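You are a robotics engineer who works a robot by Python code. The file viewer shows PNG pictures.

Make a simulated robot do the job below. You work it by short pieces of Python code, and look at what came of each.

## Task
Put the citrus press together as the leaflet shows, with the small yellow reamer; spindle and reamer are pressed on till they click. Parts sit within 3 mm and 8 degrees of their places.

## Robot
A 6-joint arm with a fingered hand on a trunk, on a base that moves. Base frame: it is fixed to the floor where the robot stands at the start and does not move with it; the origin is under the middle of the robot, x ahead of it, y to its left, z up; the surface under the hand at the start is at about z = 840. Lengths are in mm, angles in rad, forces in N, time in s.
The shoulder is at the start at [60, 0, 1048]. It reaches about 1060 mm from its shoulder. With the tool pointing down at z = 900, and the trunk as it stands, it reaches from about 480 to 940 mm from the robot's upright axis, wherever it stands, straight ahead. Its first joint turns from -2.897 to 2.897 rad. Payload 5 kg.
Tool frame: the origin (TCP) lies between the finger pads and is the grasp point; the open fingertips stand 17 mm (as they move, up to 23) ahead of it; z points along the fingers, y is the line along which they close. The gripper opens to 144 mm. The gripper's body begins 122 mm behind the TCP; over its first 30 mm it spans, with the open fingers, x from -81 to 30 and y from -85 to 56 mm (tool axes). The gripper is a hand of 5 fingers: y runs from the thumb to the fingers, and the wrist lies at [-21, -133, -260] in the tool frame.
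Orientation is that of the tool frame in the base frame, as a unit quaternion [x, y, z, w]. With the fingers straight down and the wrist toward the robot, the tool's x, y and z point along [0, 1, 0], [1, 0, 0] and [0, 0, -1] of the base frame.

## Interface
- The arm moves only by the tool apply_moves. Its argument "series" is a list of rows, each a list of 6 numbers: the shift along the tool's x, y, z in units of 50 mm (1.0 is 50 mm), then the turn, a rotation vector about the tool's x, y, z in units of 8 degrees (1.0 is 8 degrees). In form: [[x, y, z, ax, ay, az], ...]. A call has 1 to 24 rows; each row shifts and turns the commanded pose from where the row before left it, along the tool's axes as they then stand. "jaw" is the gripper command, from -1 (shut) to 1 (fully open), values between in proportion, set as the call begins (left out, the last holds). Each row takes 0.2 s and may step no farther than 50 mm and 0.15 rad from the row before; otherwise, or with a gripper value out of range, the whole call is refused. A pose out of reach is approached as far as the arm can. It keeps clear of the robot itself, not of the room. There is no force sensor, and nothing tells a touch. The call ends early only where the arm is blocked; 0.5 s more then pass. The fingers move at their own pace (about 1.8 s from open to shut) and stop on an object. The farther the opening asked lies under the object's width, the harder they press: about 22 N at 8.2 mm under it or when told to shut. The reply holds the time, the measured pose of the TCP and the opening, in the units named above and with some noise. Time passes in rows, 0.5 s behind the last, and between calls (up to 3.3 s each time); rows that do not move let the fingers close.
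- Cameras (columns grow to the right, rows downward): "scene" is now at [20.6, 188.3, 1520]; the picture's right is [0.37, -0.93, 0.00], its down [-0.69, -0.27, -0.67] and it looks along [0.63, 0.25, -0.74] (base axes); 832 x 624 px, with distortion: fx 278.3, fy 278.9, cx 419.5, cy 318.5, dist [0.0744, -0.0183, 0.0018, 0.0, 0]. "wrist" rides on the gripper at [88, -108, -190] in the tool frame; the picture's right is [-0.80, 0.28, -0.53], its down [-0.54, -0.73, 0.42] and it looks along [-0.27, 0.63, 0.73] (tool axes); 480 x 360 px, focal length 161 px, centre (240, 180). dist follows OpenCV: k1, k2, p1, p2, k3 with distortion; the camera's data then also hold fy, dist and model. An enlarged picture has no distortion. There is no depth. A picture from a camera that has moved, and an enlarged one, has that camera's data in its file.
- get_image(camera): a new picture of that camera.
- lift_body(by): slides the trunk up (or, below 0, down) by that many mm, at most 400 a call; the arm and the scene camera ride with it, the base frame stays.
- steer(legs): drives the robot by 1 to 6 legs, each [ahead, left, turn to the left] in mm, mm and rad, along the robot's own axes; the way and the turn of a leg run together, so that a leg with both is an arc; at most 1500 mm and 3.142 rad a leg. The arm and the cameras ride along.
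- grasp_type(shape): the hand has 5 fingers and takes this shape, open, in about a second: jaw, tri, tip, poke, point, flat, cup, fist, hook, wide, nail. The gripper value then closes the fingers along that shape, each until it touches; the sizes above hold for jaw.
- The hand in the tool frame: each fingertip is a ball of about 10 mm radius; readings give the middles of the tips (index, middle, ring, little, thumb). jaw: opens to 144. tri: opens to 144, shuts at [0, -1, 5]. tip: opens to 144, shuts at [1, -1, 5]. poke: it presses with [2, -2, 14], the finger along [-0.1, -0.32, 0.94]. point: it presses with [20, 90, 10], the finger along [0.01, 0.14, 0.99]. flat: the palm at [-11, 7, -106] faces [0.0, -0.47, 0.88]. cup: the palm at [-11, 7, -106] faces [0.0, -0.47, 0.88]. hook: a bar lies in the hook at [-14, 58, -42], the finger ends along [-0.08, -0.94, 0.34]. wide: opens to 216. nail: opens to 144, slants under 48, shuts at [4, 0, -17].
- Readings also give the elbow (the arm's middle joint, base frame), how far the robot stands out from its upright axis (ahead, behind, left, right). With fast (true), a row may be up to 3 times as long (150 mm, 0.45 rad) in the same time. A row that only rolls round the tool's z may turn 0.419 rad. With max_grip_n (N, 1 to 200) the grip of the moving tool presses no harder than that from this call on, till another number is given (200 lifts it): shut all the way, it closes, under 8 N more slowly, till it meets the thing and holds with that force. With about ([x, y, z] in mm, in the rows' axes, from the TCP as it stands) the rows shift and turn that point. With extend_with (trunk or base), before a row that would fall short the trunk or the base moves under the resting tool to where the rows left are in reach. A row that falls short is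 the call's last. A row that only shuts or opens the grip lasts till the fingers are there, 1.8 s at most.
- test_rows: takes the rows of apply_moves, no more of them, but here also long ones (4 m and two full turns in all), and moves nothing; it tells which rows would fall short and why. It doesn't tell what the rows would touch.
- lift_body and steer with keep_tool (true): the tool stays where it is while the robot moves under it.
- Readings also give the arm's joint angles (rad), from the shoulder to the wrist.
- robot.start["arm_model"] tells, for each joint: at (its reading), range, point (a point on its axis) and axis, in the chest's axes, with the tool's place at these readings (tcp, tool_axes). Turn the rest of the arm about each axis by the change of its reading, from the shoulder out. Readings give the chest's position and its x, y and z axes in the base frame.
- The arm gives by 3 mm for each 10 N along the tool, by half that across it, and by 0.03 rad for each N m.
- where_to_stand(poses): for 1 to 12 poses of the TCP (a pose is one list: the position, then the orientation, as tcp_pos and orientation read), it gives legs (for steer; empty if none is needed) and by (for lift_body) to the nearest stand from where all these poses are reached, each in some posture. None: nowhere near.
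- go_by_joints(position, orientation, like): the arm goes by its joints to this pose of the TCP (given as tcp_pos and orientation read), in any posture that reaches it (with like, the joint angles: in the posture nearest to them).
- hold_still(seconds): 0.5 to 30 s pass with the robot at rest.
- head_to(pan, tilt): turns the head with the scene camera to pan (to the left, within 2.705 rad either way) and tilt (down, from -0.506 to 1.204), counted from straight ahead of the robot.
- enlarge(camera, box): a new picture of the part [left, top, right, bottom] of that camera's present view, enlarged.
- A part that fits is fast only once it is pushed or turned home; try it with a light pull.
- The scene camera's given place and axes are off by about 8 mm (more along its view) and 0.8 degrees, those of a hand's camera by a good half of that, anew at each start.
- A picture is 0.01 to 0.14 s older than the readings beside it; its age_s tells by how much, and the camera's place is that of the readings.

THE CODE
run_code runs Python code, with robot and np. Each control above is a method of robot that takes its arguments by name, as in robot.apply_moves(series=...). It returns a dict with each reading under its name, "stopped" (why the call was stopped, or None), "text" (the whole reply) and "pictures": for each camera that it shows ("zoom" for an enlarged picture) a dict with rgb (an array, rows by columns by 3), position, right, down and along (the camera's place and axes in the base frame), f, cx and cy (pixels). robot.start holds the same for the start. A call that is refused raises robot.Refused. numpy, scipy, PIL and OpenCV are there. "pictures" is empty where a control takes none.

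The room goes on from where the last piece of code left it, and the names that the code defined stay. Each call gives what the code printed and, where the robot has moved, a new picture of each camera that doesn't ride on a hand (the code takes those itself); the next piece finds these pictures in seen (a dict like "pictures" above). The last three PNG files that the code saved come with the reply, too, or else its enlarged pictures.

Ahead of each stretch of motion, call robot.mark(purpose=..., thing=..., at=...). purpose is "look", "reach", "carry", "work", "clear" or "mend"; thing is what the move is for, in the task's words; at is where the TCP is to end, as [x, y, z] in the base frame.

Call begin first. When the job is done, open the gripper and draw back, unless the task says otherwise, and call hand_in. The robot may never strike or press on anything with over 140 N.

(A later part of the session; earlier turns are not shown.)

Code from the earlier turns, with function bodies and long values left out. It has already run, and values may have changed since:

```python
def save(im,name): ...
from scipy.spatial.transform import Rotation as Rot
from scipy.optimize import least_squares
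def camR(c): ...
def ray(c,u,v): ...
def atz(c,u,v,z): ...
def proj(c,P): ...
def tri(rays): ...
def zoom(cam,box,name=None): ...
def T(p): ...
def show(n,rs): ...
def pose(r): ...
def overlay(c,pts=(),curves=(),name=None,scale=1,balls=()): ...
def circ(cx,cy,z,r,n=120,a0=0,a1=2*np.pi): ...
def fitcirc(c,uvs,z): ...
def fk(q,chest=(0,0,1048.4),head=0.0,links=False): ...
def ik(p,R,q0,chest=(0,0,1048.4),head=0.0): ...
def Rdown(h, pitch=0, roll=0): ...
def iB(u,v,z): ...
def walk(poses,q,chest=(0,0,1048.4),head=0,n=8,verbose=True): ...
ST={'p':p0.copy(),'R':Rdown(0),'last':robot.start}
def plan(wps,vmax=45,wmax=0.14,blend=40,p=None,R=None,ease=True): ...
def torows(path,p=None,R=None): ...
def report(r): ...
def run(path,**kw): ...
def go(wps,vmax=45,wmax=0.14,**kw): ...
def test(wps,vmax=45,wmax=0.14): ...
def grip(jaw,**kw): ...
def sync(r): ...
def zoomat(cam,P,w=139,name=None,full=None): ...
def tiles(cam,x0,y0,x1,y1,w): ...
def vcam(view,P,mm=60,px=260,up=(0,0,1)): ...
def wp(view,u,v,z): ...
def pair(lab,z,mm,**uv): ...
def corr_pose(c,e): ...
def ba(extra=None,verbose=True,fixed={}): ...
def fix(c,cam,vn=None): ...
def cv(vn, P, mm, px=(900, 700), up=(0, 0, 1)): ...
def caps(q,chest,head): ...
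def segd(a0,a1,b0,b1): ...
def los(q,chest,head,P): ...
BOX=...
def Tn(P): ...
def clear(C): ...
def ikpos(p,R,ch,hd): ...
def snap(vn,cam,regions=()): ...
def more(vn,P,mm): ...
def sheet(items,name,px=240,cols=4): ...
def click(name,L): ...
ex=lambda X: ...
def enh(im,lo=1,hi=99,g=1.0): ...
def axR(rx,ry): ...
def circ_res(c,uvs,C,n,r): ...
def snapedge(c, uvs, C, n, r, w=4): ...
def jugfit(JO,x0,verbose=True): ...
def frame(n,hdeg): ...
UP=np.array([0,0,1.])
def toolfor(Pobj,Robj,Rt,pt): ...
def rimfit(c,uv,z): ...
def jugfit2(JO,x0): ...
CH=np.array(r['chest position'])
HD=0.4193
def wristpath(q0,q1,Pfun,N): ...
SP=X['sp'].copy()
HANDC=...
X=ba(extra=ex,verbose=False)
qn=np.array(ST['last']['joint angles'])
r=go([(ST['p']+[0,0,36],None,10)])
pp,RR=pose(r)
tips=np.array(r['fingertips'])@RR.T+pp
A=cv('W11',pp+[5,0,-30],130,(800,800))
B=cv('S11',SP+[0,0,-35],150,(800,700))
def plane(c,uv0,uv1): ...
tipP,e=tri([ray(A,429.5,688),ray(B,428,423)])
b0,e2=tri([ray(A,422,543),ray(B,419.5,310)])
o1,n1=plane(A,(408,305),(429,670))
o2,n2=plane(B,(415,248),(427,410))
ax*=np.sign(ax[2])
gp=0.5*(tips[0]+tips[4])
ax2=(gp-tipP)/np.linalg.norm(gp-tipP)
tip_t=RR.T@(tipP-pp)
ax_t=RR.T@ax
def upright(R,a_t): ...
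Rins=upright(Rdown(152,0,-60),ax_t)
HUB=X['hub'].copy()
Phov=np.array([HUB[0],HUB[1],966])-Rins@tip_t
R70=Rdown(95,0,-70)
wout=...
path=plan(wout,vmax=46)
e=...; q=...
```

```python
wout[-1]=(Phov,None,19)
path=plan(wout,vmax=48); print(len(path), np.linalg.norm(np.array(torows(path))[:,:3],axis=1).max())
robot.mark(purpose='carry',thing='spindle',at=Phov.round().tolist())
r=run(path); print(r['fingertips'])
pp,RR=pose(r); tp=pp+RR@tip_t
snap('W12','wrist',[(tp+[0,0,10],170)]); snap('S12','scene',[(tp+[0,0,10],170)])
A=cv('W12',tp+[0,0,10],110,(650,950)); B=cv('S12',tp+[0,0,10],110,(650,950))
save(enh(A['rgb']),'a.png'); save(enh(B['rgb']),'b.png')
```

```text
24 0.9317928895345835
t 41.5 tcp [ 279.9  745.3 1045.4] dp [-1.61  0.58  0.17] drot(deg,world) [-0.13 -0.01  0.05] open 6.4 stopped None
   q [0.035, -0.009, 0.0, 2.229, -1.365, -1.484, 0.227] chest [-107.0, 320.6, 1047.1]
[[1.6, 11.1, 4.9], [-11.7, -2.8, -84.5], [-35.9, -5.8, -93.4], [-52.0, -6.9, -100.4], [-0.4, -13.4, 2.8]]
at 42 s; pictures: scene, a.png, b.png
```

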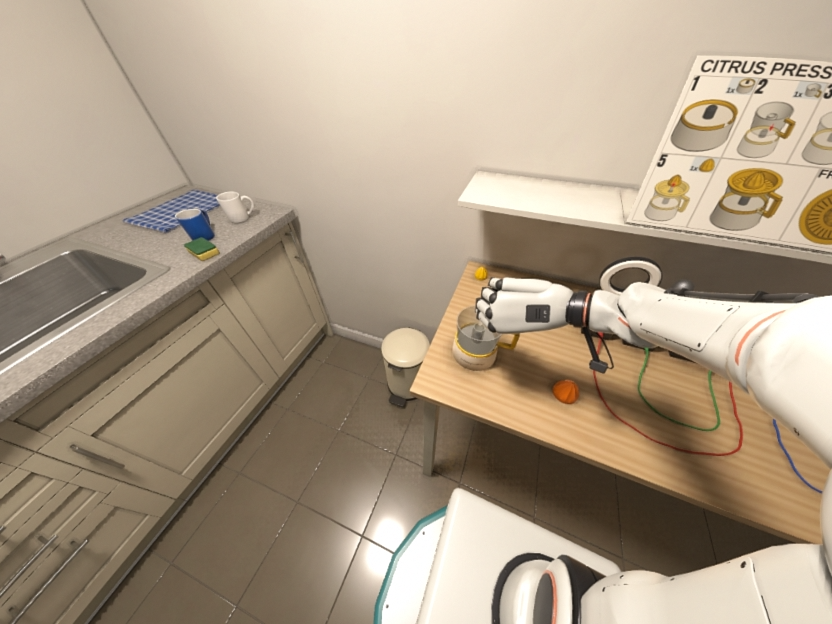

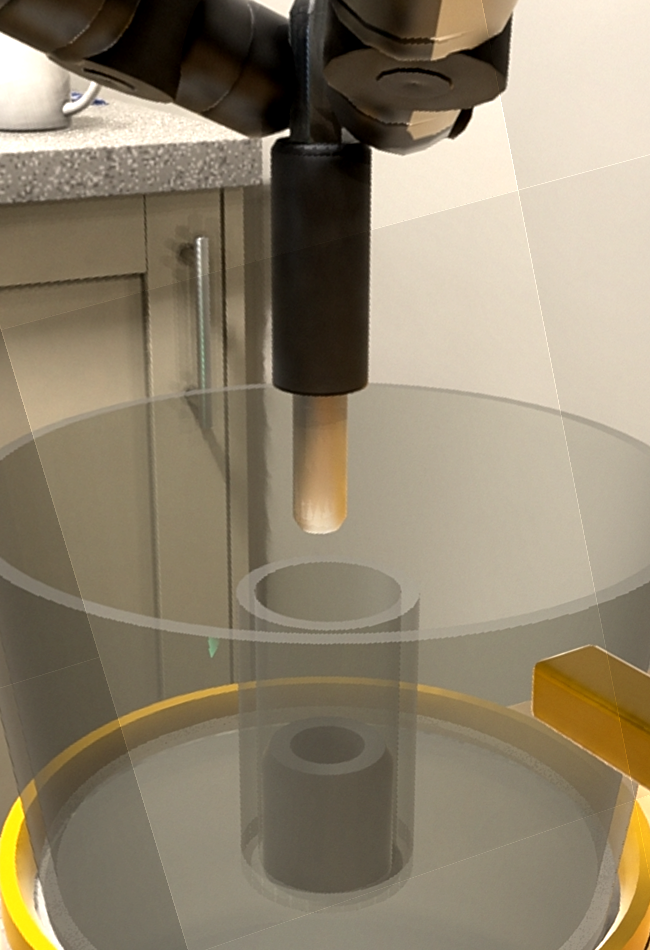

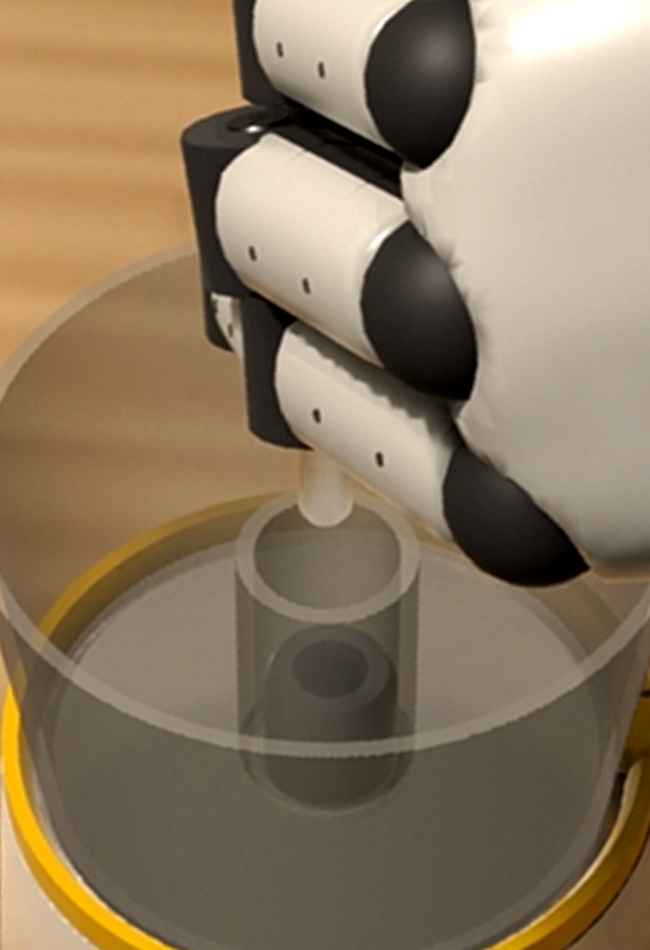

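```python
tp1,e=tri([ray(A,320.3,529),ray(B,326,513)]); hb,e2=tri([ray(A,328.3,745),ray(B,330.5,668)]); tb,e3=tri([ray(A,328.3,595),ray(B,327.5,557)])
print('tip',tp1,e,'hole',hb,e2,'tube',tb,e3); print('delta',hb-tp1)
tips=np.array(r['fingertips'])@RR.T+pp; gp=0.5*(tips[0]+tips[4]); print('pinch',gp,(gp-tp1))
o1,n1=plane(A,(321.5,160),(320.3,500)); print('lean seen by wrist (deg)',np.degrees(np.arcsin(n1[2])),n1)
print(A['right'],B['right'])
```

```text
tip [282.48 748.22 966.74] [np.float64(0.36432956309760084), np.float64(0.36432956309776343)] hole [283.84 748.   924.92] [np.float64(0.32942755207505636), np.float64(0.3294275520750647)] tube [283.81 748.63 954.14] [np.float64(0.2809166935114507), np.float64(0.28091669351157383)]
delta [  1.36  -0.22 -41.82]
pinch [ 282.2   747.52 1042.89] [-0.28 -0.7  76.15]
lean seen by wrist (deg) 0.24360346271534805 [-1.    0.03  0.  ]
[ 1.   -0.04  0.  ] [ 0.48 -0.88  0.  ]
at 42 s; pictures: none, as the robot has not moved
```

```python
p1=ST['p']+[1.4,-0.3,0]
robot.mark(purpose='carry',thing='spindle',at=(p1+[0,0,-62]).round().tolist())
r=go([(p1+[0,0,-6],None,6),(p1+[0,0,-38],None,10)])
pp,RR=pose(r); tp=pp+RR@tip_t
def look(n,P,mm=110,px=(650,950),reg=170):
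    global A,B
    snap('W%d'%n,'wrist',[(P,reg)]); snap('S%d'%n,'scene',[(P,reg)])
    A=cv('W%d'%n,P,mm,px); B=cv('S%d'%n,P,mm,px)
    im=np.concatenate([enh(A['rgb']),enh(B['rgb'])],1); save(im,'a.png')
look(13,np.array([283.8,748,950.]),70,(480,900),140)
```

```text
t 43.0 tcp [ 281.4  745.4 1006. ] dp [-1.51  0.98 -1.23] drot(deg,world) [0.   0.08 0.01] open 6.4 stopped None
   q [0.037, 0.065, 0.0, 2.258, -1.339, -1.459, 0.11] chest [-106.9, 320.7, 1047.1]
at 43 s; pictures: scene, a.png
```

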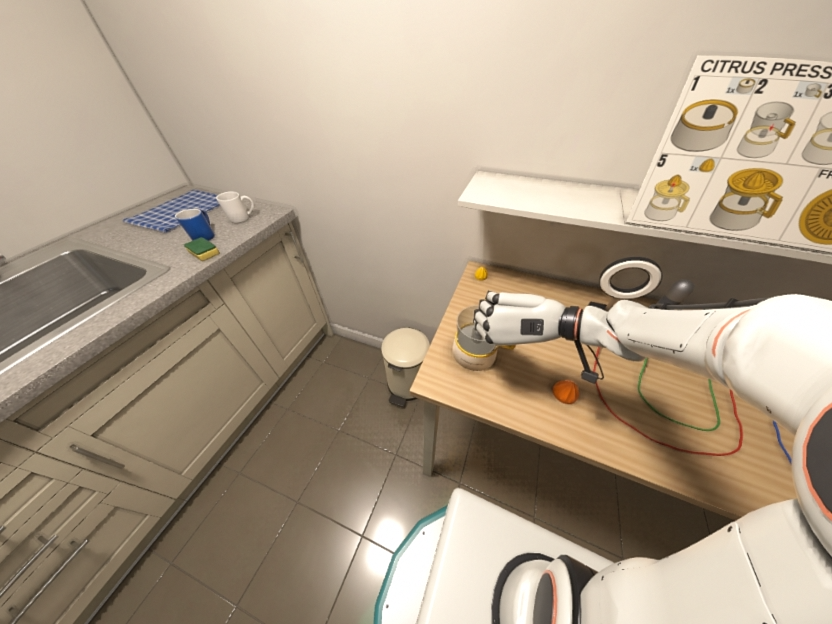

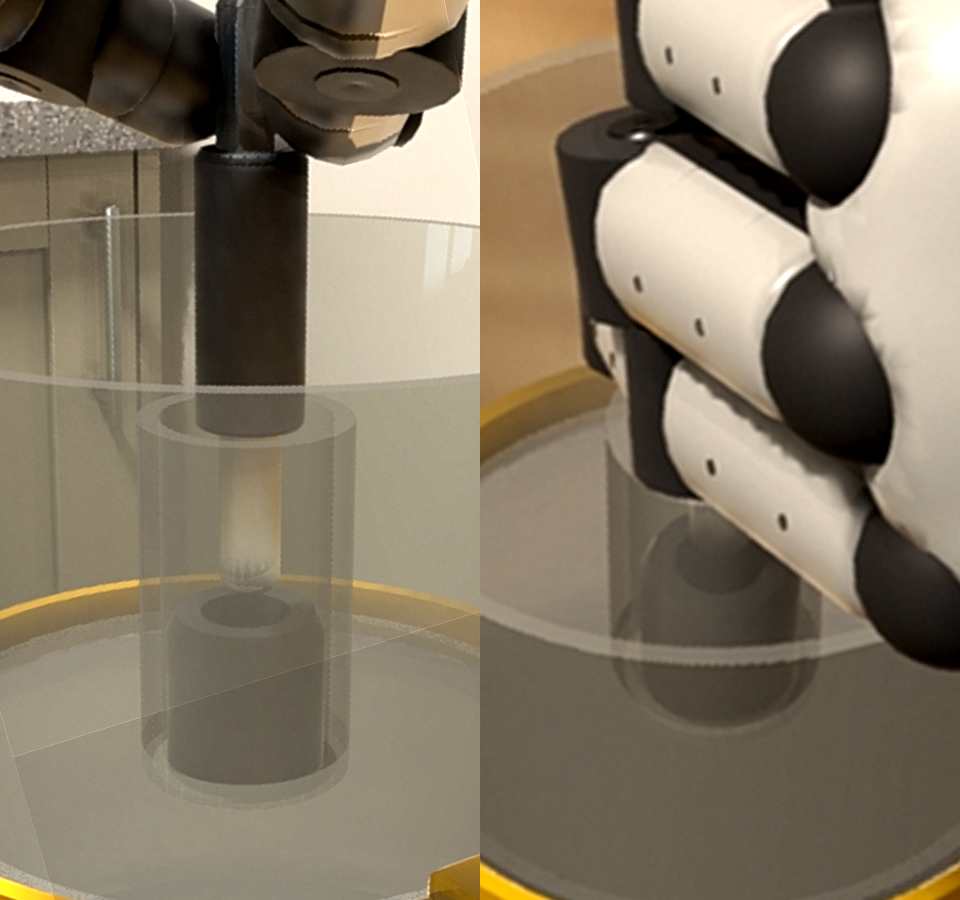

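```python
p1=ST['p']+[-0.5,0.2,0]
robot.mark(purpose='work',thing='spindle',at=(p1+[0,0,-31]).round().tolist())
r=go([(p1+[0,0,-20],None,5),(p1+[0,0,-31],None,2.5)]); print(r['fingertips'])
pp,RR=pose(r)
look(14,np.array([283.8,748,950.]),70,(480,900),140)
```

```text
t 45.7 tcp [282.9 748.1 983.5] dp [0.49 3.48 7.27] drot(deg,world) [ 0.65 -0.13  0.09] open 6.6 stopped None
   q [0.038, 0.124, 0.0, 2.276, -1.304, -1.45, 0.021] chest [-107.2, 320.0, 1050.1]
[[14.2, 9.3, 6.4], [-11.7, -2.8, -84.5], [-35.9, -5.8, -93.4], [-52.0, -6.9, -100.4], [5.0, -13.5, 3.9]]
at 46 s; pictures: scene, a.png
```

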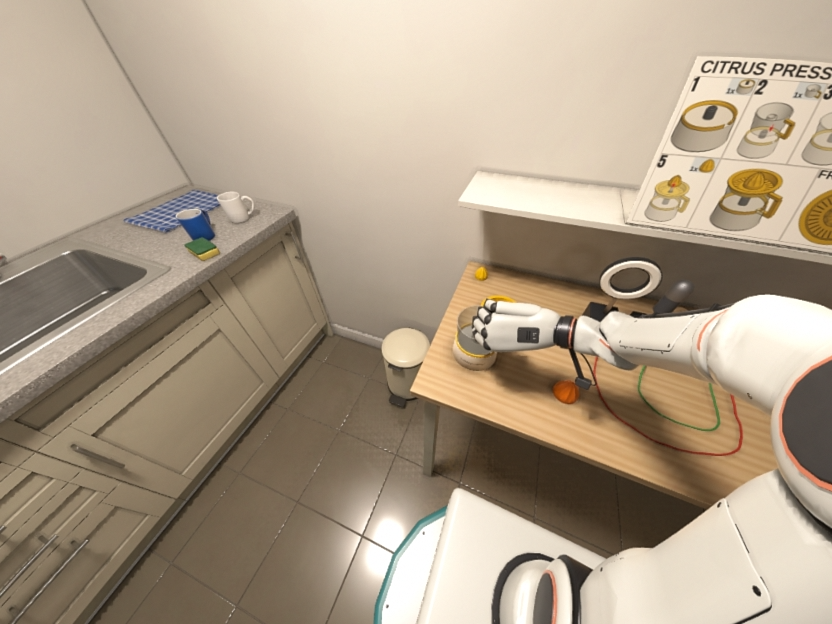

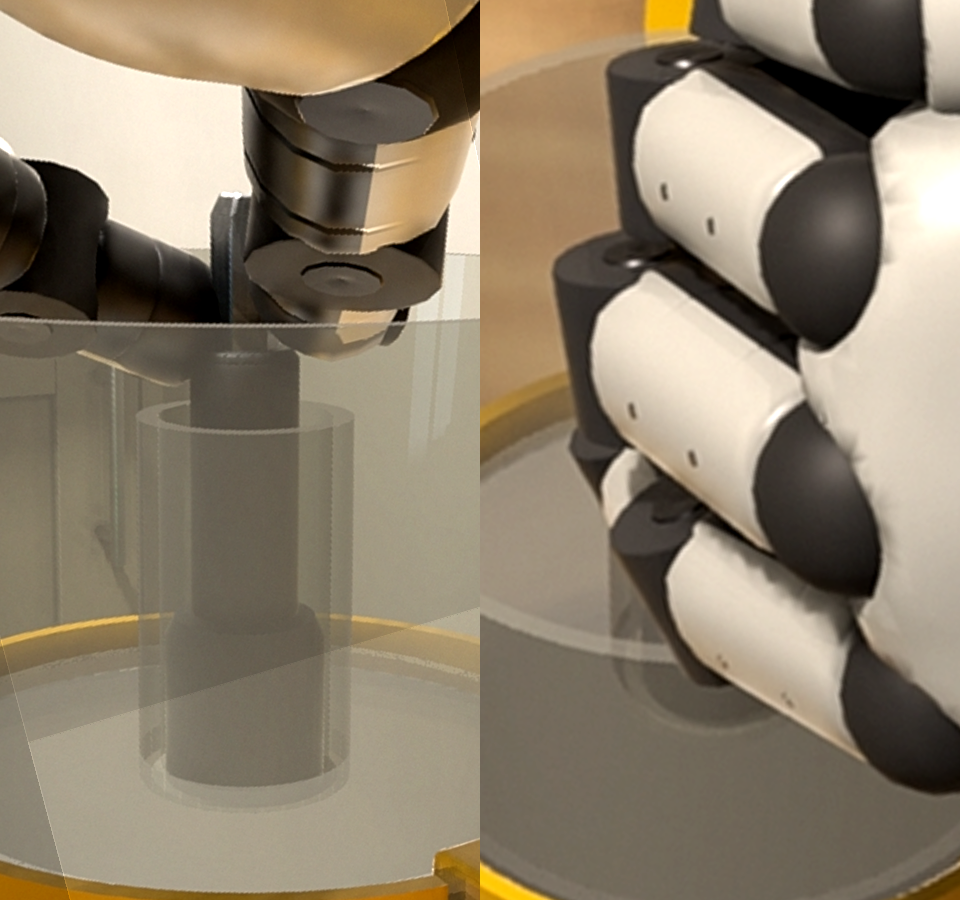

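```python
def onaxis(c,uv,xy):
    o,d=ray(c,*uv); t=(np.array(xy)-o[:2])@d[:2]/(d[:2]@d[:2]); P=o+t*d; return P[2],np.cross(np.r_[d[:2],0]/np.linalg.norm(d[:2]),P-np.r_[xy,P[2]])[2]
AXY=np.array([283.85,748.0])
print('top',onaxis(A,(235,195),AXY),'shoulder',onaxis(A,(244,352),AXY),'hub top',onaxis(A,(245,618),AXY))
more('W14',np.array([283.8,748,980.]),300); more('S14',np.array([283.8,748,980.]),250)
tips=np.array(r['fingertips'])@RR.T+pp; print(tips)
a=cv('W14',np.array([283.8,748,965.]),220,(1000,800)); a['rgb']=enh(a['rgb']); overlay(a,balls=[(tips[0],10),(tips[4],10)],name='a.png')
save(enh(cv('W14',np.array([283.8,748,928.]),40,(600,600))['rgb']),'b.png')
save(enh(cv('S14',np.array([283.8,748,955.]),220,(900,800))['rgb']),'c.png')
```

```text
top (np.float64(986.6915016036583), np.float64(0.6872717496855373)) shoulder (np.float64(964.3117564121613), np.float64(-0.5988769985203118)) hub top (np.float64(924.4822636077151), np.float64(-0.768219893644265))
[[ 273.12  751.76  968.67]
 [ 256.73  684.95 1034.61]
 [ 262.83  686.29 1059.81]
 [ 265.69  686.75 1077.16]
 [ 294.87  742.86  976.31]]
at 46 s; pictures: a.png, b.png, c.png
```

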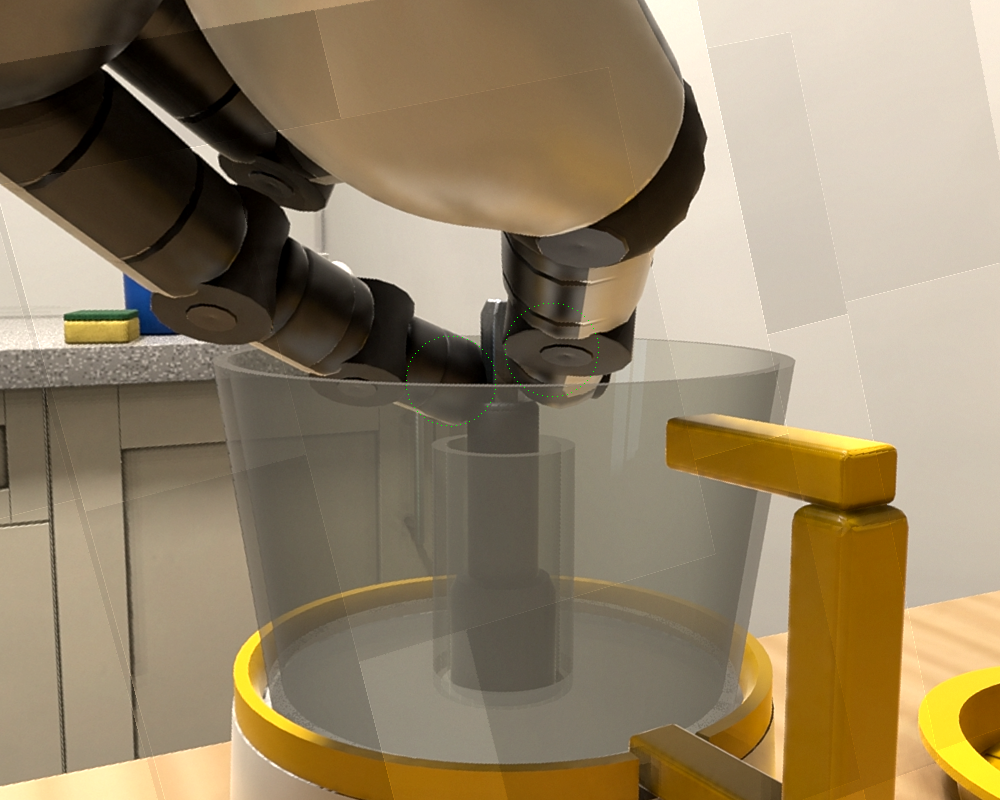

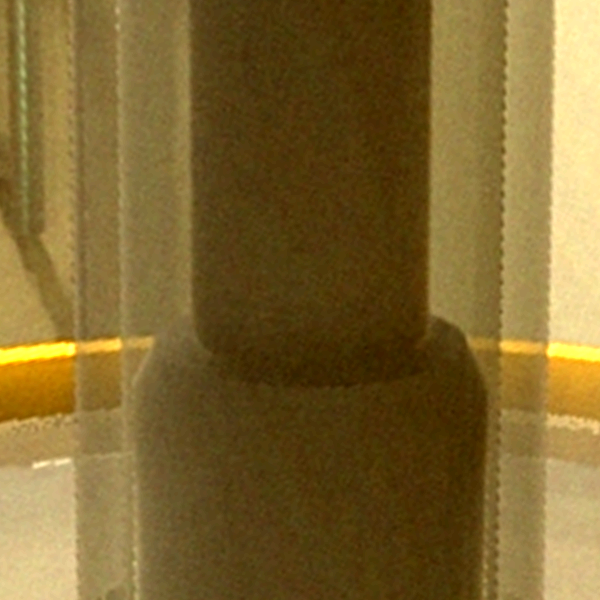

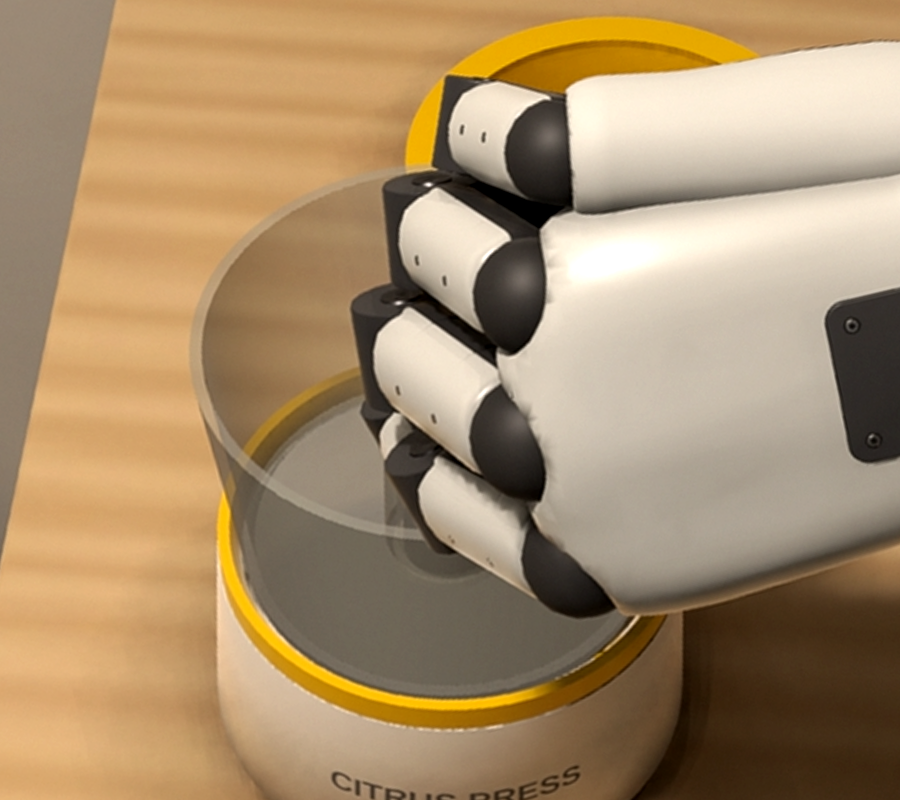

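```python
robot.mark(purpose='work',thing='spindle',at=(ST['p']+[0,0,14]).round().tolist())
r=go([(ST['p']+[0,0,14],None,3)],jaw=-1,max_grip_n=3); print(r['fingertips'])
pp,RR=pose(r)
look(15,np.array([283.8,748,950.]),70,(480,900),140)
```

```text
t 47.3 tcp [282.  745.3 987.4] dp [-0.41  0.68 -2.83] drot(deg,world) [-0.33 -0.08  0.26] open 5.9 stopped None
   q [0.038, 0.101, 0.0, 2.272, -1.328, -1.445, 0.054] chest [-107.2, 321.0, 1047.5]
[[2.1, 11.8, 5.9], [-12.3, -4.2, -77.6], [-35.0, -8.1, -88.2], [-52.3, -10.4, -96.0], [-1.3, -14.7, 3.5]]
at 47 s; pictures: scene, a.png
```

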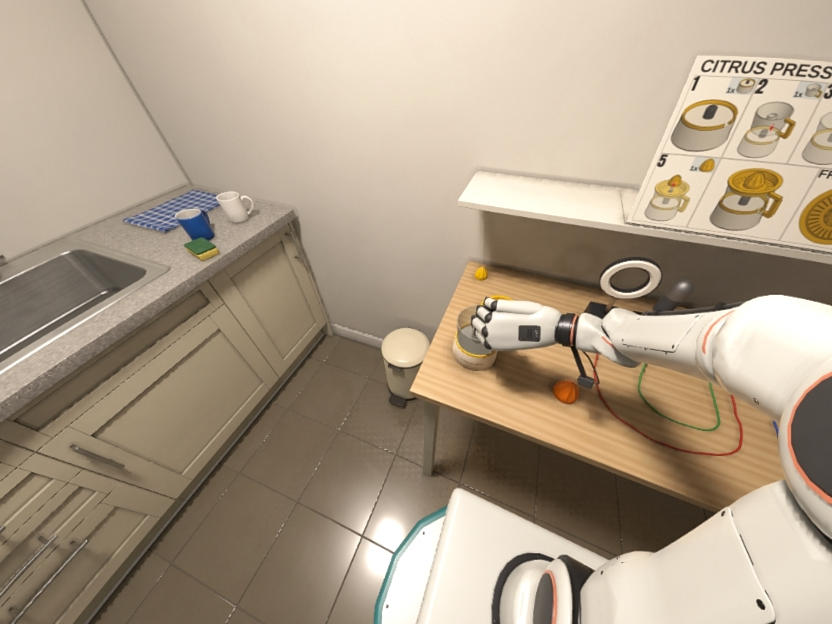

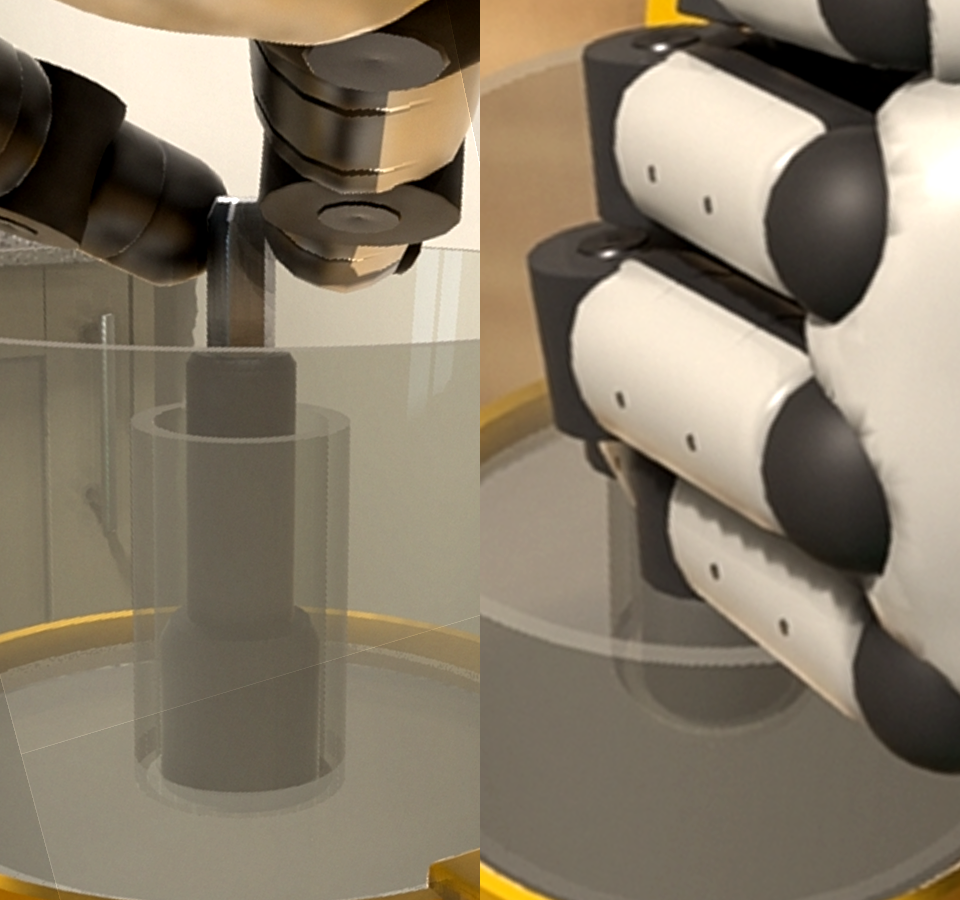

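```python
STR=X['str'].copy(); YEL=X['yel'].copy()
more('W15',YEL+[0,0,-20],80); more('W15',STR+[0,0,10],170); more('S15',STR+[0,0,10],170); more('S15',YEL+[0,0,-20],80)
C1=cv('W7',STR+[0,0,12],160,(600,500)); C2=cv('S4',STR+[0,0,12],160,(600,500)); C3=cv('W5',STR+[0,0,12],160,(600,500)); C4=cv('W1',STR+[0,0,12],160,(600,500))
save(np.concatenate([np.concatenate([C1['rgb'],C2['rgb']],1),np.concatenate([C3['rgb'],C4['rgb']],1)],0),'a.png')
Y=[cv(v,YEL+[0,0,-21],60,(400,400)) for v in ('W1','W7','S4','S0')]
save(np.concatenate([np.concatenate([Y[0]['rgb'],Y[1]['rgb']],1),np.concatenate([Y[2]['rgb'],Y[3]['rgb']],1)],0),'b.png')
```

```text
at 47 s; pictures: a.png, b.png
```

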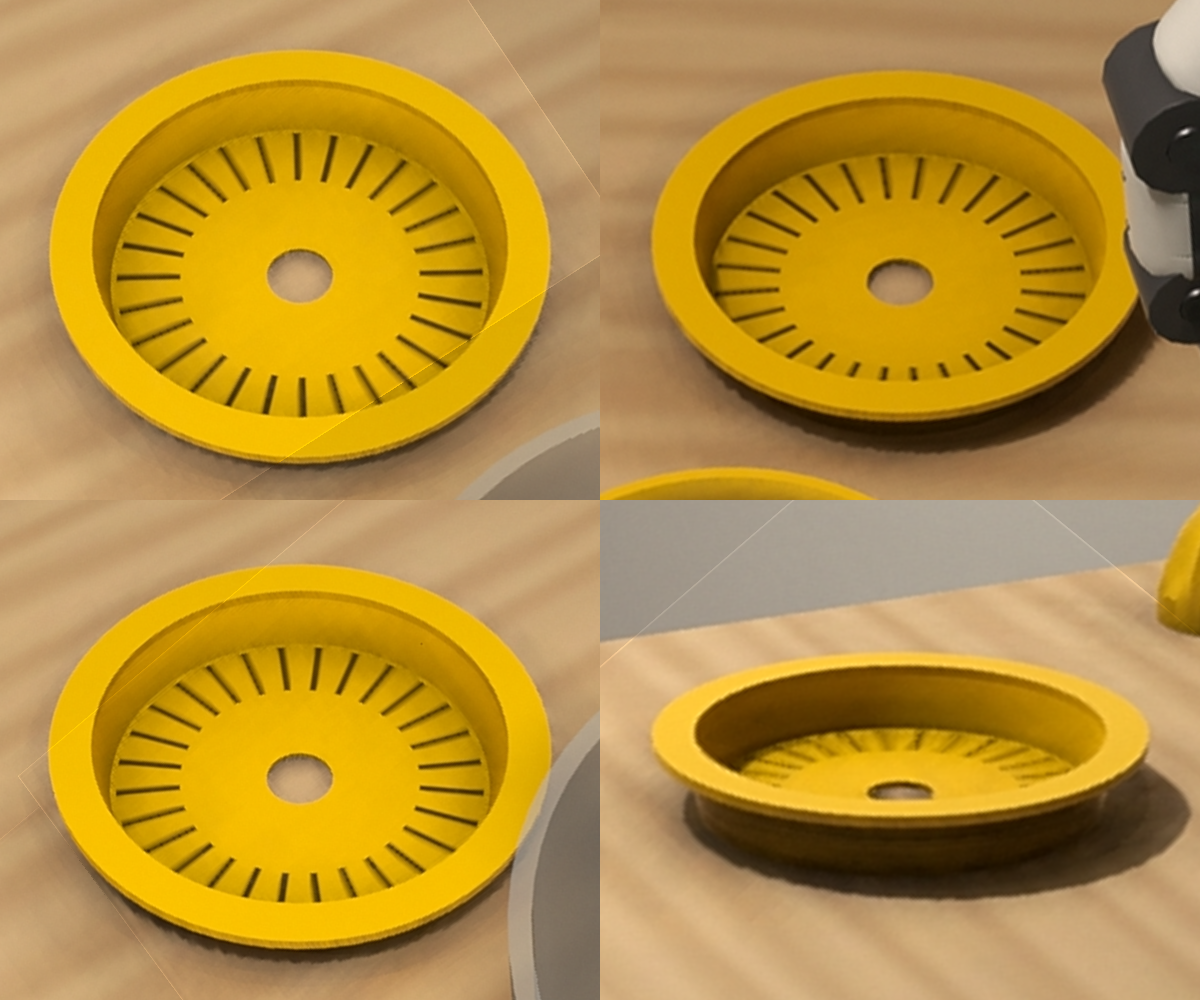

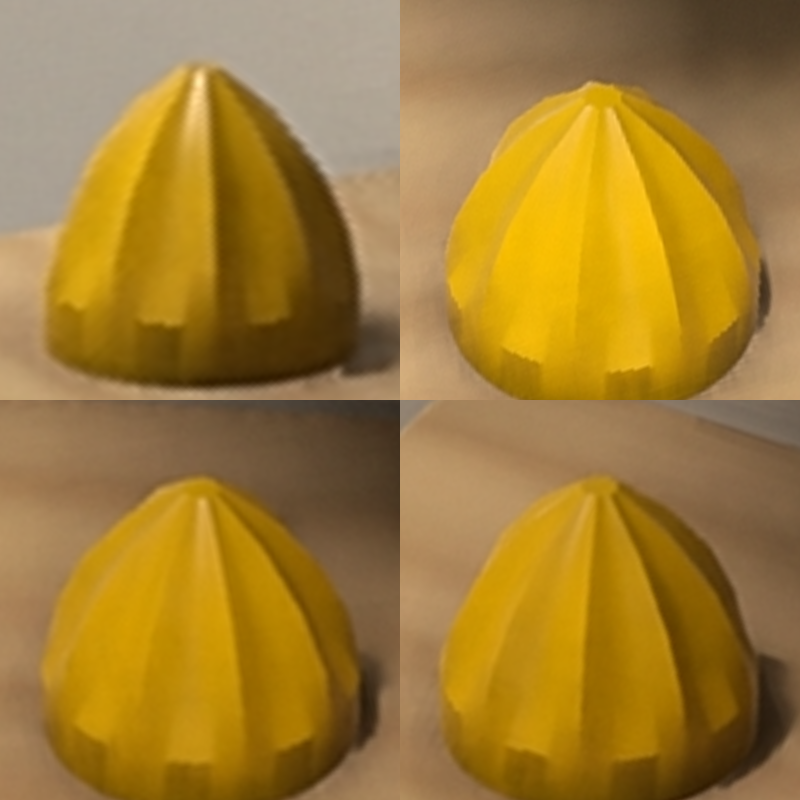

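```python
SO=[(C1,[(300,49),(160,87),(50,250),(550,250),(440,87),(75,165),(525,165)],[(300,80),(93,245),(508,245),(300,416),(160,125),(440,125)]),
    (C2,[(300,69),(160,100),(52,243),(440,100)],[(300,97),(95,240),(300,380),(503,240)]),
    (C3,[(300,64),(50,245),(160,98),(440,98),(540,195)],[(300,91),(92,243),(508,243),(300,402)]),
    (C4,[(300,152),(52,238),(550,238),(160,165),(440,165)],[(300,166),(96,232),(503,232),(300,300)])]
def sfit(SO,x0,tilt=False,fixr=None):
    def f(x,SO):
        n=axR(x[5],x[6])[:,2]
        return np.concatenate([np.r_[circ_res(c,o_,x[:3],n,x[3]),circ_res(c,i_,x[:3],n,x[4])] for c,o_,i_ in SO]+[x[5:7]*(1 if tilt else 1e3)]+([(x[3:5]-fixr)*10] if fixr is not None else []))
    s=least_squares(f,x0,args=(SO,),loss='soft_l1',f_scale=.3); x=s.x; n=axR(x[5],x[6])[:,2]
    S2=[(c,snapedge(c,o_,x[:3],n,x[3],3),snapedge(c,i_,x[:3],n,x[4],3)) for c,o_,i_ in SO]
    s=least_squares(f,x,args=(S2,),loss='soft_l1',f_scale=.3); print(s.x[:5],'tilt',np.degrees(s.x[5:7]),'rms',np.sqrt(np.mean(s.fun**2))); return s.x
xs=sfit(SO,np.r_[STR[:2],860,65,54,0,0])
qn=np.array(ST['last']['joint angles'])
def iks(p,R):
    out=[]
    for j6 in (0.9,-0.9):
        for j5 in (-2.4,-1,0,1,2.4):
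            d=np.array(p)-CH; q0=np.array([-(np.arctan2(d[1],d[0])-HD),0.4,0,1.7,j5,j6,np.clip(-j5-(0 if j6>0 else 1.5),-2.9,2.9)])
            q,e=ik(np.array(p,float),R,q0,CH,HD)
            if e<1 and not any(np.abs(q-o).max()<0.02 for o in out): out.append(q)
    return out
TRI=[((-21,-133,-260),(-21,-76,-184),38),((5,-60,-170),(5,32,-108),25),((-55,-60,-170),(-58,25,-112),24),((0,-55,-130),(0,-65,-70),25),((0,-70,-70),(0,-82,4),13),((0,35,-105),(0,80,-55),22),((0,88,-55),(0,82,0),16),((88,-108,-190),(88,-108,-190),22),((80,-112,-200),(0,-110,-225),12),((-35,50,-70),(-60,40,-80),14)]
TIP=HANDC; HANDC=TRI
BOX['press']=((503,505,840),(627,629,988)); BOX['handle']=((562,465,895),(582,510,970))
for h in (20,50,80,95):
    for P in ([*xs[:2],862],[*AXY,985]):
        for q in iks(P,Rdown(h)): print('str',h,T(P).round(),q,clear(caps(q,CH,HD)),round(los(q,CH,HD,[*AXY,970])))
HANDC=TIP
for h,ro in ((0,25),(15,25),(15,15),(25,0),(50,-20),(60,-30),(75,-30)):
    for q in iks([*YEL[:2],857],Rdown(h,0,ro)): print('ream',h,ro,q,clear(caps(q,CH,HD)))
```

```text
[471.87 789.92 860.97  65.88  54.76] tilt [-0. -0.] rms 0.1570338220766831
str 20 [753. 529. 862.] [-0.33  0.51  0.    1.71 -0.78  0.46  0.84] {'press': (31, 8)} 65
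str 20 [753. 529. 862.] [-0.33  0.51  0.    1.71  2.59 -0.46 -2.07] {'press': (31, 8)} 65
str 20 [564. 567. 985.] [-0.58 -0.05  0.    2.11 -0.84  0.75  0.9 ] {'press': (3, 10)} -10
str 20 [564. 567. 985.] [-0.58 -0.05  0.    2.11  2.69 -0.75 -1.86] {'press': (3, 10)} -10
str 50 [753. 529. 862.] [-0.21  0.52  0.    1.69 -2.58 -0.38  2.6 ] {'press': (40, 8)} 73
str 50 [753. 529. 862.] [-0.21  0.52  0.    1.69  0.37  0.38 -0.74] {'press': (40, 8)} 73
str 50 [564. 567. 985.] [-0.4  -0.07  0.    2.14 -0.06  0.5  -0.23] {'press': (-4, 10)} 2
str 80 [753. 529. 862.] [-0.12  0.63  0.    1.51 -2.15 -0.82  1.96] {'shelf': (49, 2), 'press': (44, 11)} 101
str 80 [753. 529. 862.] [-0.12  0.63  0.    1.51  0.57  0.82 -1.61] {'shelf': (49, 2), 'press': (44, 11)} 101
str 80 [564. 567. 985.] [-0.26  0.02  0.    2.03 -2.26 -0.8   2.19] {'press': (-9, 10), 'handle': (31, 8)} 28
str 80 [564. 567. 985.] [-0.26  0.02  0.    2.03  0.46  0.8  -1.37] {'press': (-9, 10), 'handle': (31, 8)} 28
str 95 [753. 529. 862.] [-0.1   0.72  0.    1.36 -2.09 -1.07  1.85] {'shelf': (17, 2), 'ring': (38, 2), 'press': (59, 11)} 109
str 95 [753. 529. 862.] [-0.1   0.72  0.    1.36  0.47  1.07 -1.87] {'shelf': (17, 2), 'ring': (38, 2), 'press': (59, 11)} 109
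str 95 [564. 567. 985.] [-0.22  0.1   0.    1.94 -2.14 -1.02  1.97] {'press': (0, 10), 'handle': (13, 8)} 46
str 95 [564. 567. 985.] [-0.22  0.1   0.    1.94  0.46  1.02 -1.71] {'press': (0, 10), 'handle': (13, 8)} 46
ream 0 25 [-0.35  0.93  0.    1.09 -0.57  0.48  1.14] {'shelf': (29, 2), 'wall': (21, 9)}
ream 0 25 [-0.35  0.93  0.    1.09  2.81 -0.48 -1.76] {'shelf': (29, 2), 'wall': (21, 9)}
ream 15 25 [-0.28  0.96  0.    1.04  0.03  0.45  0.36] {'shelf': (18, 2), 'wall': (12, 9)}
ream 15 15 [-0.33  1.01  0.    0.9  -0.35  0.64  0.53] {'shelf': (-1, 2), 'wall': (10, 9)}
ream 25 0 [-0.38  1.14  0.    0.64 -0.55  0.9   0.28] {'shelf': (-19, 2), 'wall': (8, 9)}
ream 50 -20 [-0.42  1.11  0.    0.71 -0.62  0.79 -0.12] {'shelf': (-4, 2), 'wall': (17, 13)}
ream 60 -30 [-0.44  1.04  0.    0.88 -0.74  0.62 -0.12] {'shelf': (22, 2), 'wall': (26, 13)}
ream 60 -30 [-0.44  1.04  0.    0.88  2.72 -0.62 -2.94] {'shelf': (22, 2), 'wall': (26, 13)}
ream 75 -30 [-0.38  0.97  0.    0.99 -0.27  0.43 -0.67] {'shelf': (20, 2), 'wall': (31, 13)}
at 47 s; pictures: none, as the robot has not moved
```

```python
Rs=Rdown(80); Ps=np.array([xs[0],xs[1],900.])
def slerpR(R0,R1,s): return R0@Rot.from_rotvec(s*Rot.from_matrix(R0.T@R1).as_rotvec()).as_matrix()
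def check(path,extra=None):
    q=np.array(ST['last']['joint angles'])
    for p_,R_ in path:
        q,e=ik(p_,R_,q,CH,HD); print(T(p_).round(),q,round(e,1),clear(caps(q,CH,HD)),extra(p_,R_) if extra else '')
    rows=np.array(torows(path)); print(len(path),'max step',np.linalg.norm(rows[:,:3],axis=1).max()*50,np.radians(8)*np.linalg.norm(rows[:,3:],axis=1).max())
    print(robot.test_rows(series=rows[:24].tolist())['text'])
wps=[(ST['p']+[3,-3,32],None,20),(iB(690,515,1010),slerpR(ST['R'],Rs,0.6)),(Ps+[-8,-6,35],slerpR(ST['R'],Rs,0.93)),(Ps,Rs,25)]
path=[(ST['p'].copy(),ST['R'])]+plan(wps)
check(path)
```

```text
[562. 565. 990.] [ 0.04  0.1   0.    2.27 -1.33 -1.45  0.05] 0.0 {'press': (-13, 8), 'handle': (19, 8)} 
[562. 564. 996.] [ 0.04  0.09  0.    2.27 -1.33 -1.45  0.07] 0.0 {'press': (-8, 8), 'handle': (23, 8)} 
[ 563.  562. 1011.] [ 0.05  0.06  0.    2.25 -1.34 -1.46  0.12] 0.0 {'press': (6, 8), 'handle': (35, 8)} 
[ 572.  558. 1020.] [ 0.05  0.05  0.    2.23 -1.36 -1.44  0.21] 0.0 {'press': (14, 8), 'handle': (40, 8)} 
[ 589.  551. 1020.] [ 0.04  0.05  0.    2.19 -1.39 -1.37  0.32] 0.0 {'press': (12, 8), 'handle': (40, 8)} 
[ 607.  545. 1018.] [ 0.03  0.07  0.    2.15 -1.42 -1.29  0.45] 0.0 {'press': (9, 8), 'handle': (43, 8)} 
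[ 624.  539. 1016.] [ 0.02  0.09  0.    2.1  -1.47 -1.22  0.58] 0.0 {'press': (8, 8), 'handle': (52, 8)} 
[ 642.  532. 1015.] [ 0.    0.12  0.    2.04 -1.54 -1.15  0.73] 0.0 {'press': (15, 8)} 
[ 660.  526. 1013.] [-0.01  0.15  0.    1.97 -1.61 -1.09  0.9 ] 0.0 {'press': (27, 8)} 
[ 678.  520. 1011.] [-0.02  0.19  0.    1.89 -1.7  -1.04  1.08] 0.0 {'press': (41, 8)} 
[ 694.  517. 1002.] [-0.03  0.24  0.    1.82 -1.79 -1.    1.26] 0.0 {'press': (51, 8)} 
[708. 519. 985.] [-0.06  0.3   0.    1.76 -1.88 -0.95  1.42] 0.0 {'shelf': (51, 6), 'press': (56, 8)} 
[722. 522. 966.] [-0.08  0.37  0.    1.68 -1.97 -0.91  1.61] 0.0 {'shelf': (47, 6), 'press': (55, 7)} 
[735. 525. 946.] [-0.1   0.45  0.    1.6  -2.07 -0.9   1.8 ] 0.0 {'shelf': (45, 6), 'press': (59, 7)} 
[745. 527. 926.] [-0.11  0.52  0.    1.53 -2.14 -0.89  1.95] 0.0 {'shelf': (44, 3)} 
[751. 528. 907.] [-0.12  0.57  0.    1.49 -2.17 -0.89  2.03] 0.0 {'shelf': (39, 3)} 
[753. 529. 900.] [-0.12  0.59  0.    1.48 -2.19 -0.88  2.06] 0.0 {'shelf': (38, 3)} 
17 max step 23.677385339703022 0.13178201459377129
every row is in reach
fingertips at the last pose, as now bent (base frame): [[471.0, 803.0, 893.0], [482.0, 785.0, 977.0], [504.0, 777.0, 987.0], [520.0, 772.0, 995.0], [469.0, 776.0, 895.0]]
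at 47 s; pictures: scene
```

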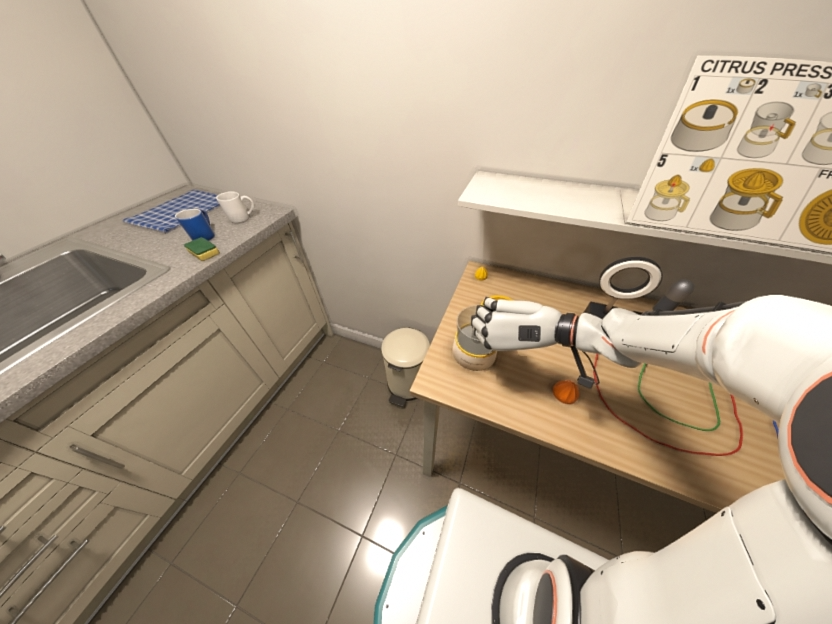

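```python
wps[0]=(ST['p']+[3,-3,38],None,20); wps[1]=(iB(690,515,1015),wps[1][1])
path=[(ST['p'].copy(),ST['R'])]+plan(wps)
robot.mark(purpose='reach',thing='strainer',at=[float(xs[0]),float(xs[1]),863])
r=run(path,jaw=0.4,max_grip_n=12)
r=robot.grasp_type(shape='tri'); report(r); print(r['fingertips'])
pp,RR=pose(r)
snap('W16','wrist',[(STR+[0,0,20],200),(YEL+[0,0,-20],80)]); snap('S16','scene',[(STR+[0,0,30],220),(np.r_[AXY,950],180)])
tips=np.array(r['fingertips'])@RR.T+pp
a=cv('W16',STR+[0,0,30],220,(800,700)); overlay(a,curves=[circ(xs[0],xs[1],xs[2],xs[3])],balls=[(tips[i],10) for i in (0,1,4)],name='a.png')
b=cv('S16',STR+[0,0,30],240,(800,700)); overlay(b,curves=[circ(xs[0],xs[1],xs[2],xs[3])],balls=[(tips[i],10) for i in (0,1,4)],name='b.png')
save(enh(cv('S16',np.r_[AXY,935],190,(800,800))['rgb']),'c.png')
```

```text
t 52.8 tcp [471.6 789.1 900.5] dp [-0.27 -0.82  0.5 ] drot(deg,world) [-0.23  0.02 -0.1 ] open 99.9 stopped None
   q [-0.117, 0.583, 0.0, 1.485, -2.185, -0.881, 2.058] chest [-106.1, 320.6, 1048.2]
t 53.7 tcp [472.5 789.9 899.2] dp [ 0.63 -0.02 -0.8 ] drot(deg,world) [-0.  -0.  -0.1] open 134.0 stopped None
   q [-0.119, 0.583, 0.0, 1.485, -2.185, -0.878, 2.053] chest [-106.0, 320.6, 1048.2]
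[[11.4, 80.6, 4.8], [-13.2, 75.1, 6.2], [-34.9, -10.5, -77.6], [-50.8, -11.7, -88.0], [0.5, -82.3, 4.1]]
at 55 s; pictures: scene, a.png, b.png, c.png
```

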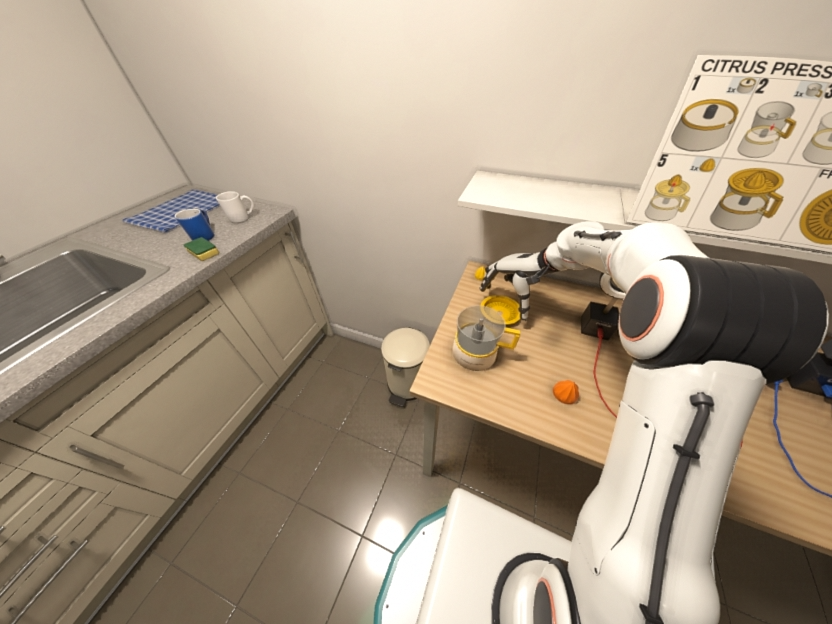

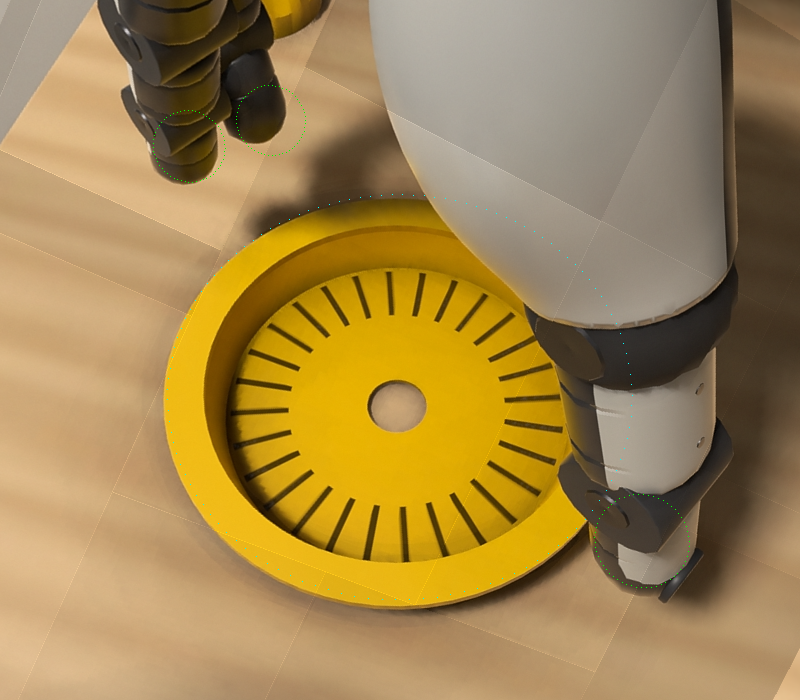

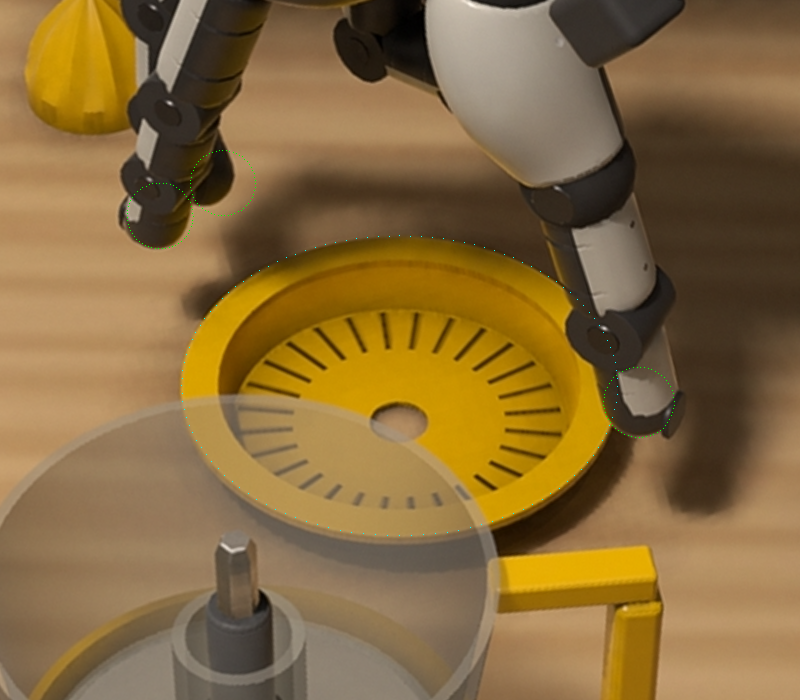

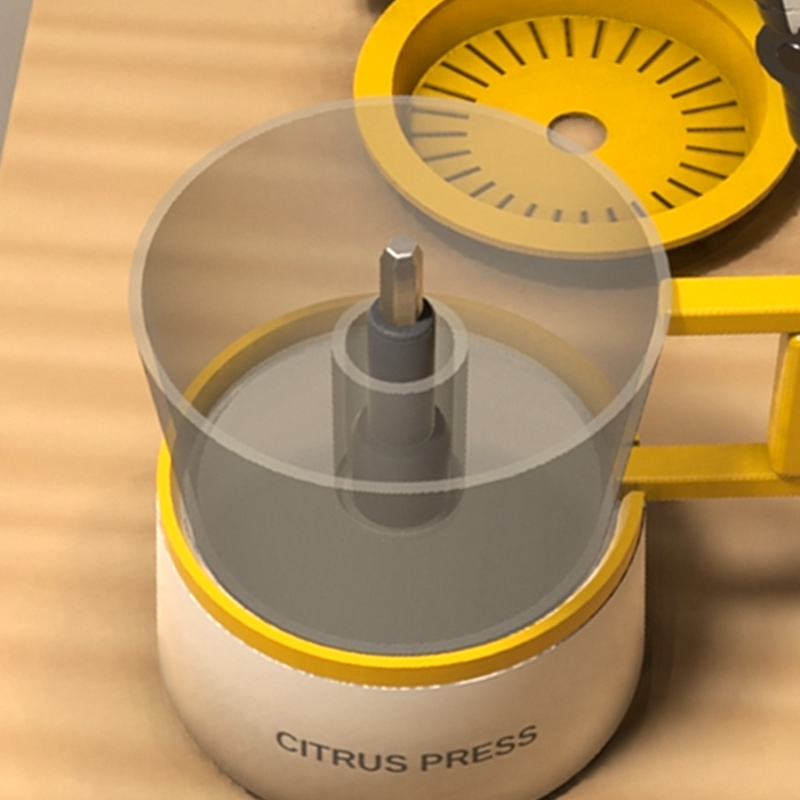

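```python
robot.mark(purpose='reach',thing='strainer',at=[float(xs[0]),float(xs[1]),863])
r=go([(np.array([xs[0]+0.7,xs[1]+0.7,863.0]),None,14)],jaw=1); print(r['fingertips'])
r=grip(-1,max_grip_n=14)
pp,RR=pose(r)
snap('W17','wrist',[(STR+[0,0,20],200)]); snap('S17','scene',[(STR+[0,0,30],220)])
tips=np.array(r['fingertips'])@RR.T+pp; print(tips)
a=cv('W17',STR+[0,0,20],200,(800,700)); overlay(a,curves=[circ(xs[0],xs[1],xs[2],xs[3])],balls=[(tips[i],10) for i in (0,1,4)],name='a.png')
b=cv('S17',STR+[0,0,20],200,(800,700)); overlay(b,curves=[circ(xs[0],xs[1],xs[2],xs[3])],balls=[(tips[i],10) for i in (0,1,4)],name='b.png')
```

```text
t 56.2 tcp [472.6 791.2 861.2] dp [ 0.03  0.58 -1.8 ] drot(deg,world) [-0.  -0.  -0.1] open 136.2 stopped None
   q [-0.12, 0.63, 0.0, 1.51, -2.149, -0.815, 1.963] chest [-106.0, 320.6, 1048.2]
[[12.7, 80.8, 4.7], [-11.4, 81.8, 5.3], [-34.9, -10.5, -77.6], [-50.8, -11.7, -88.0], [0.4, -83.7, 3.0]]
t 57.2 tcp [472.6 790.6 861.2] dp [ 0.03 -0.02 -1.8 ] drot(deg,world) [-0.11  0.01 -0.1 ] open 127.5 stopped None
   q [-0.119, 0.63, 0.0, 1.51, -2.149, -0.817, 1.963] chest [-106.0, 320.6, 1048.2]
   tips [[13.2, 74.8, 5.9], [-12.7, 72.0, 4.6], [-34.9, -10.5, -77.6], [-50.8, -11.7, -88.0], [0.2, -77.0, 4.0]]
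[[472.72 866.54 855.15]
 [497.73 859.25 856.46]
 [505.13 774.3  938.83]
 [520.58 770.35 949.23]
 [458.9  714.82 857.35]]
at 57 s; pictures: scene, a.png, b.png
```

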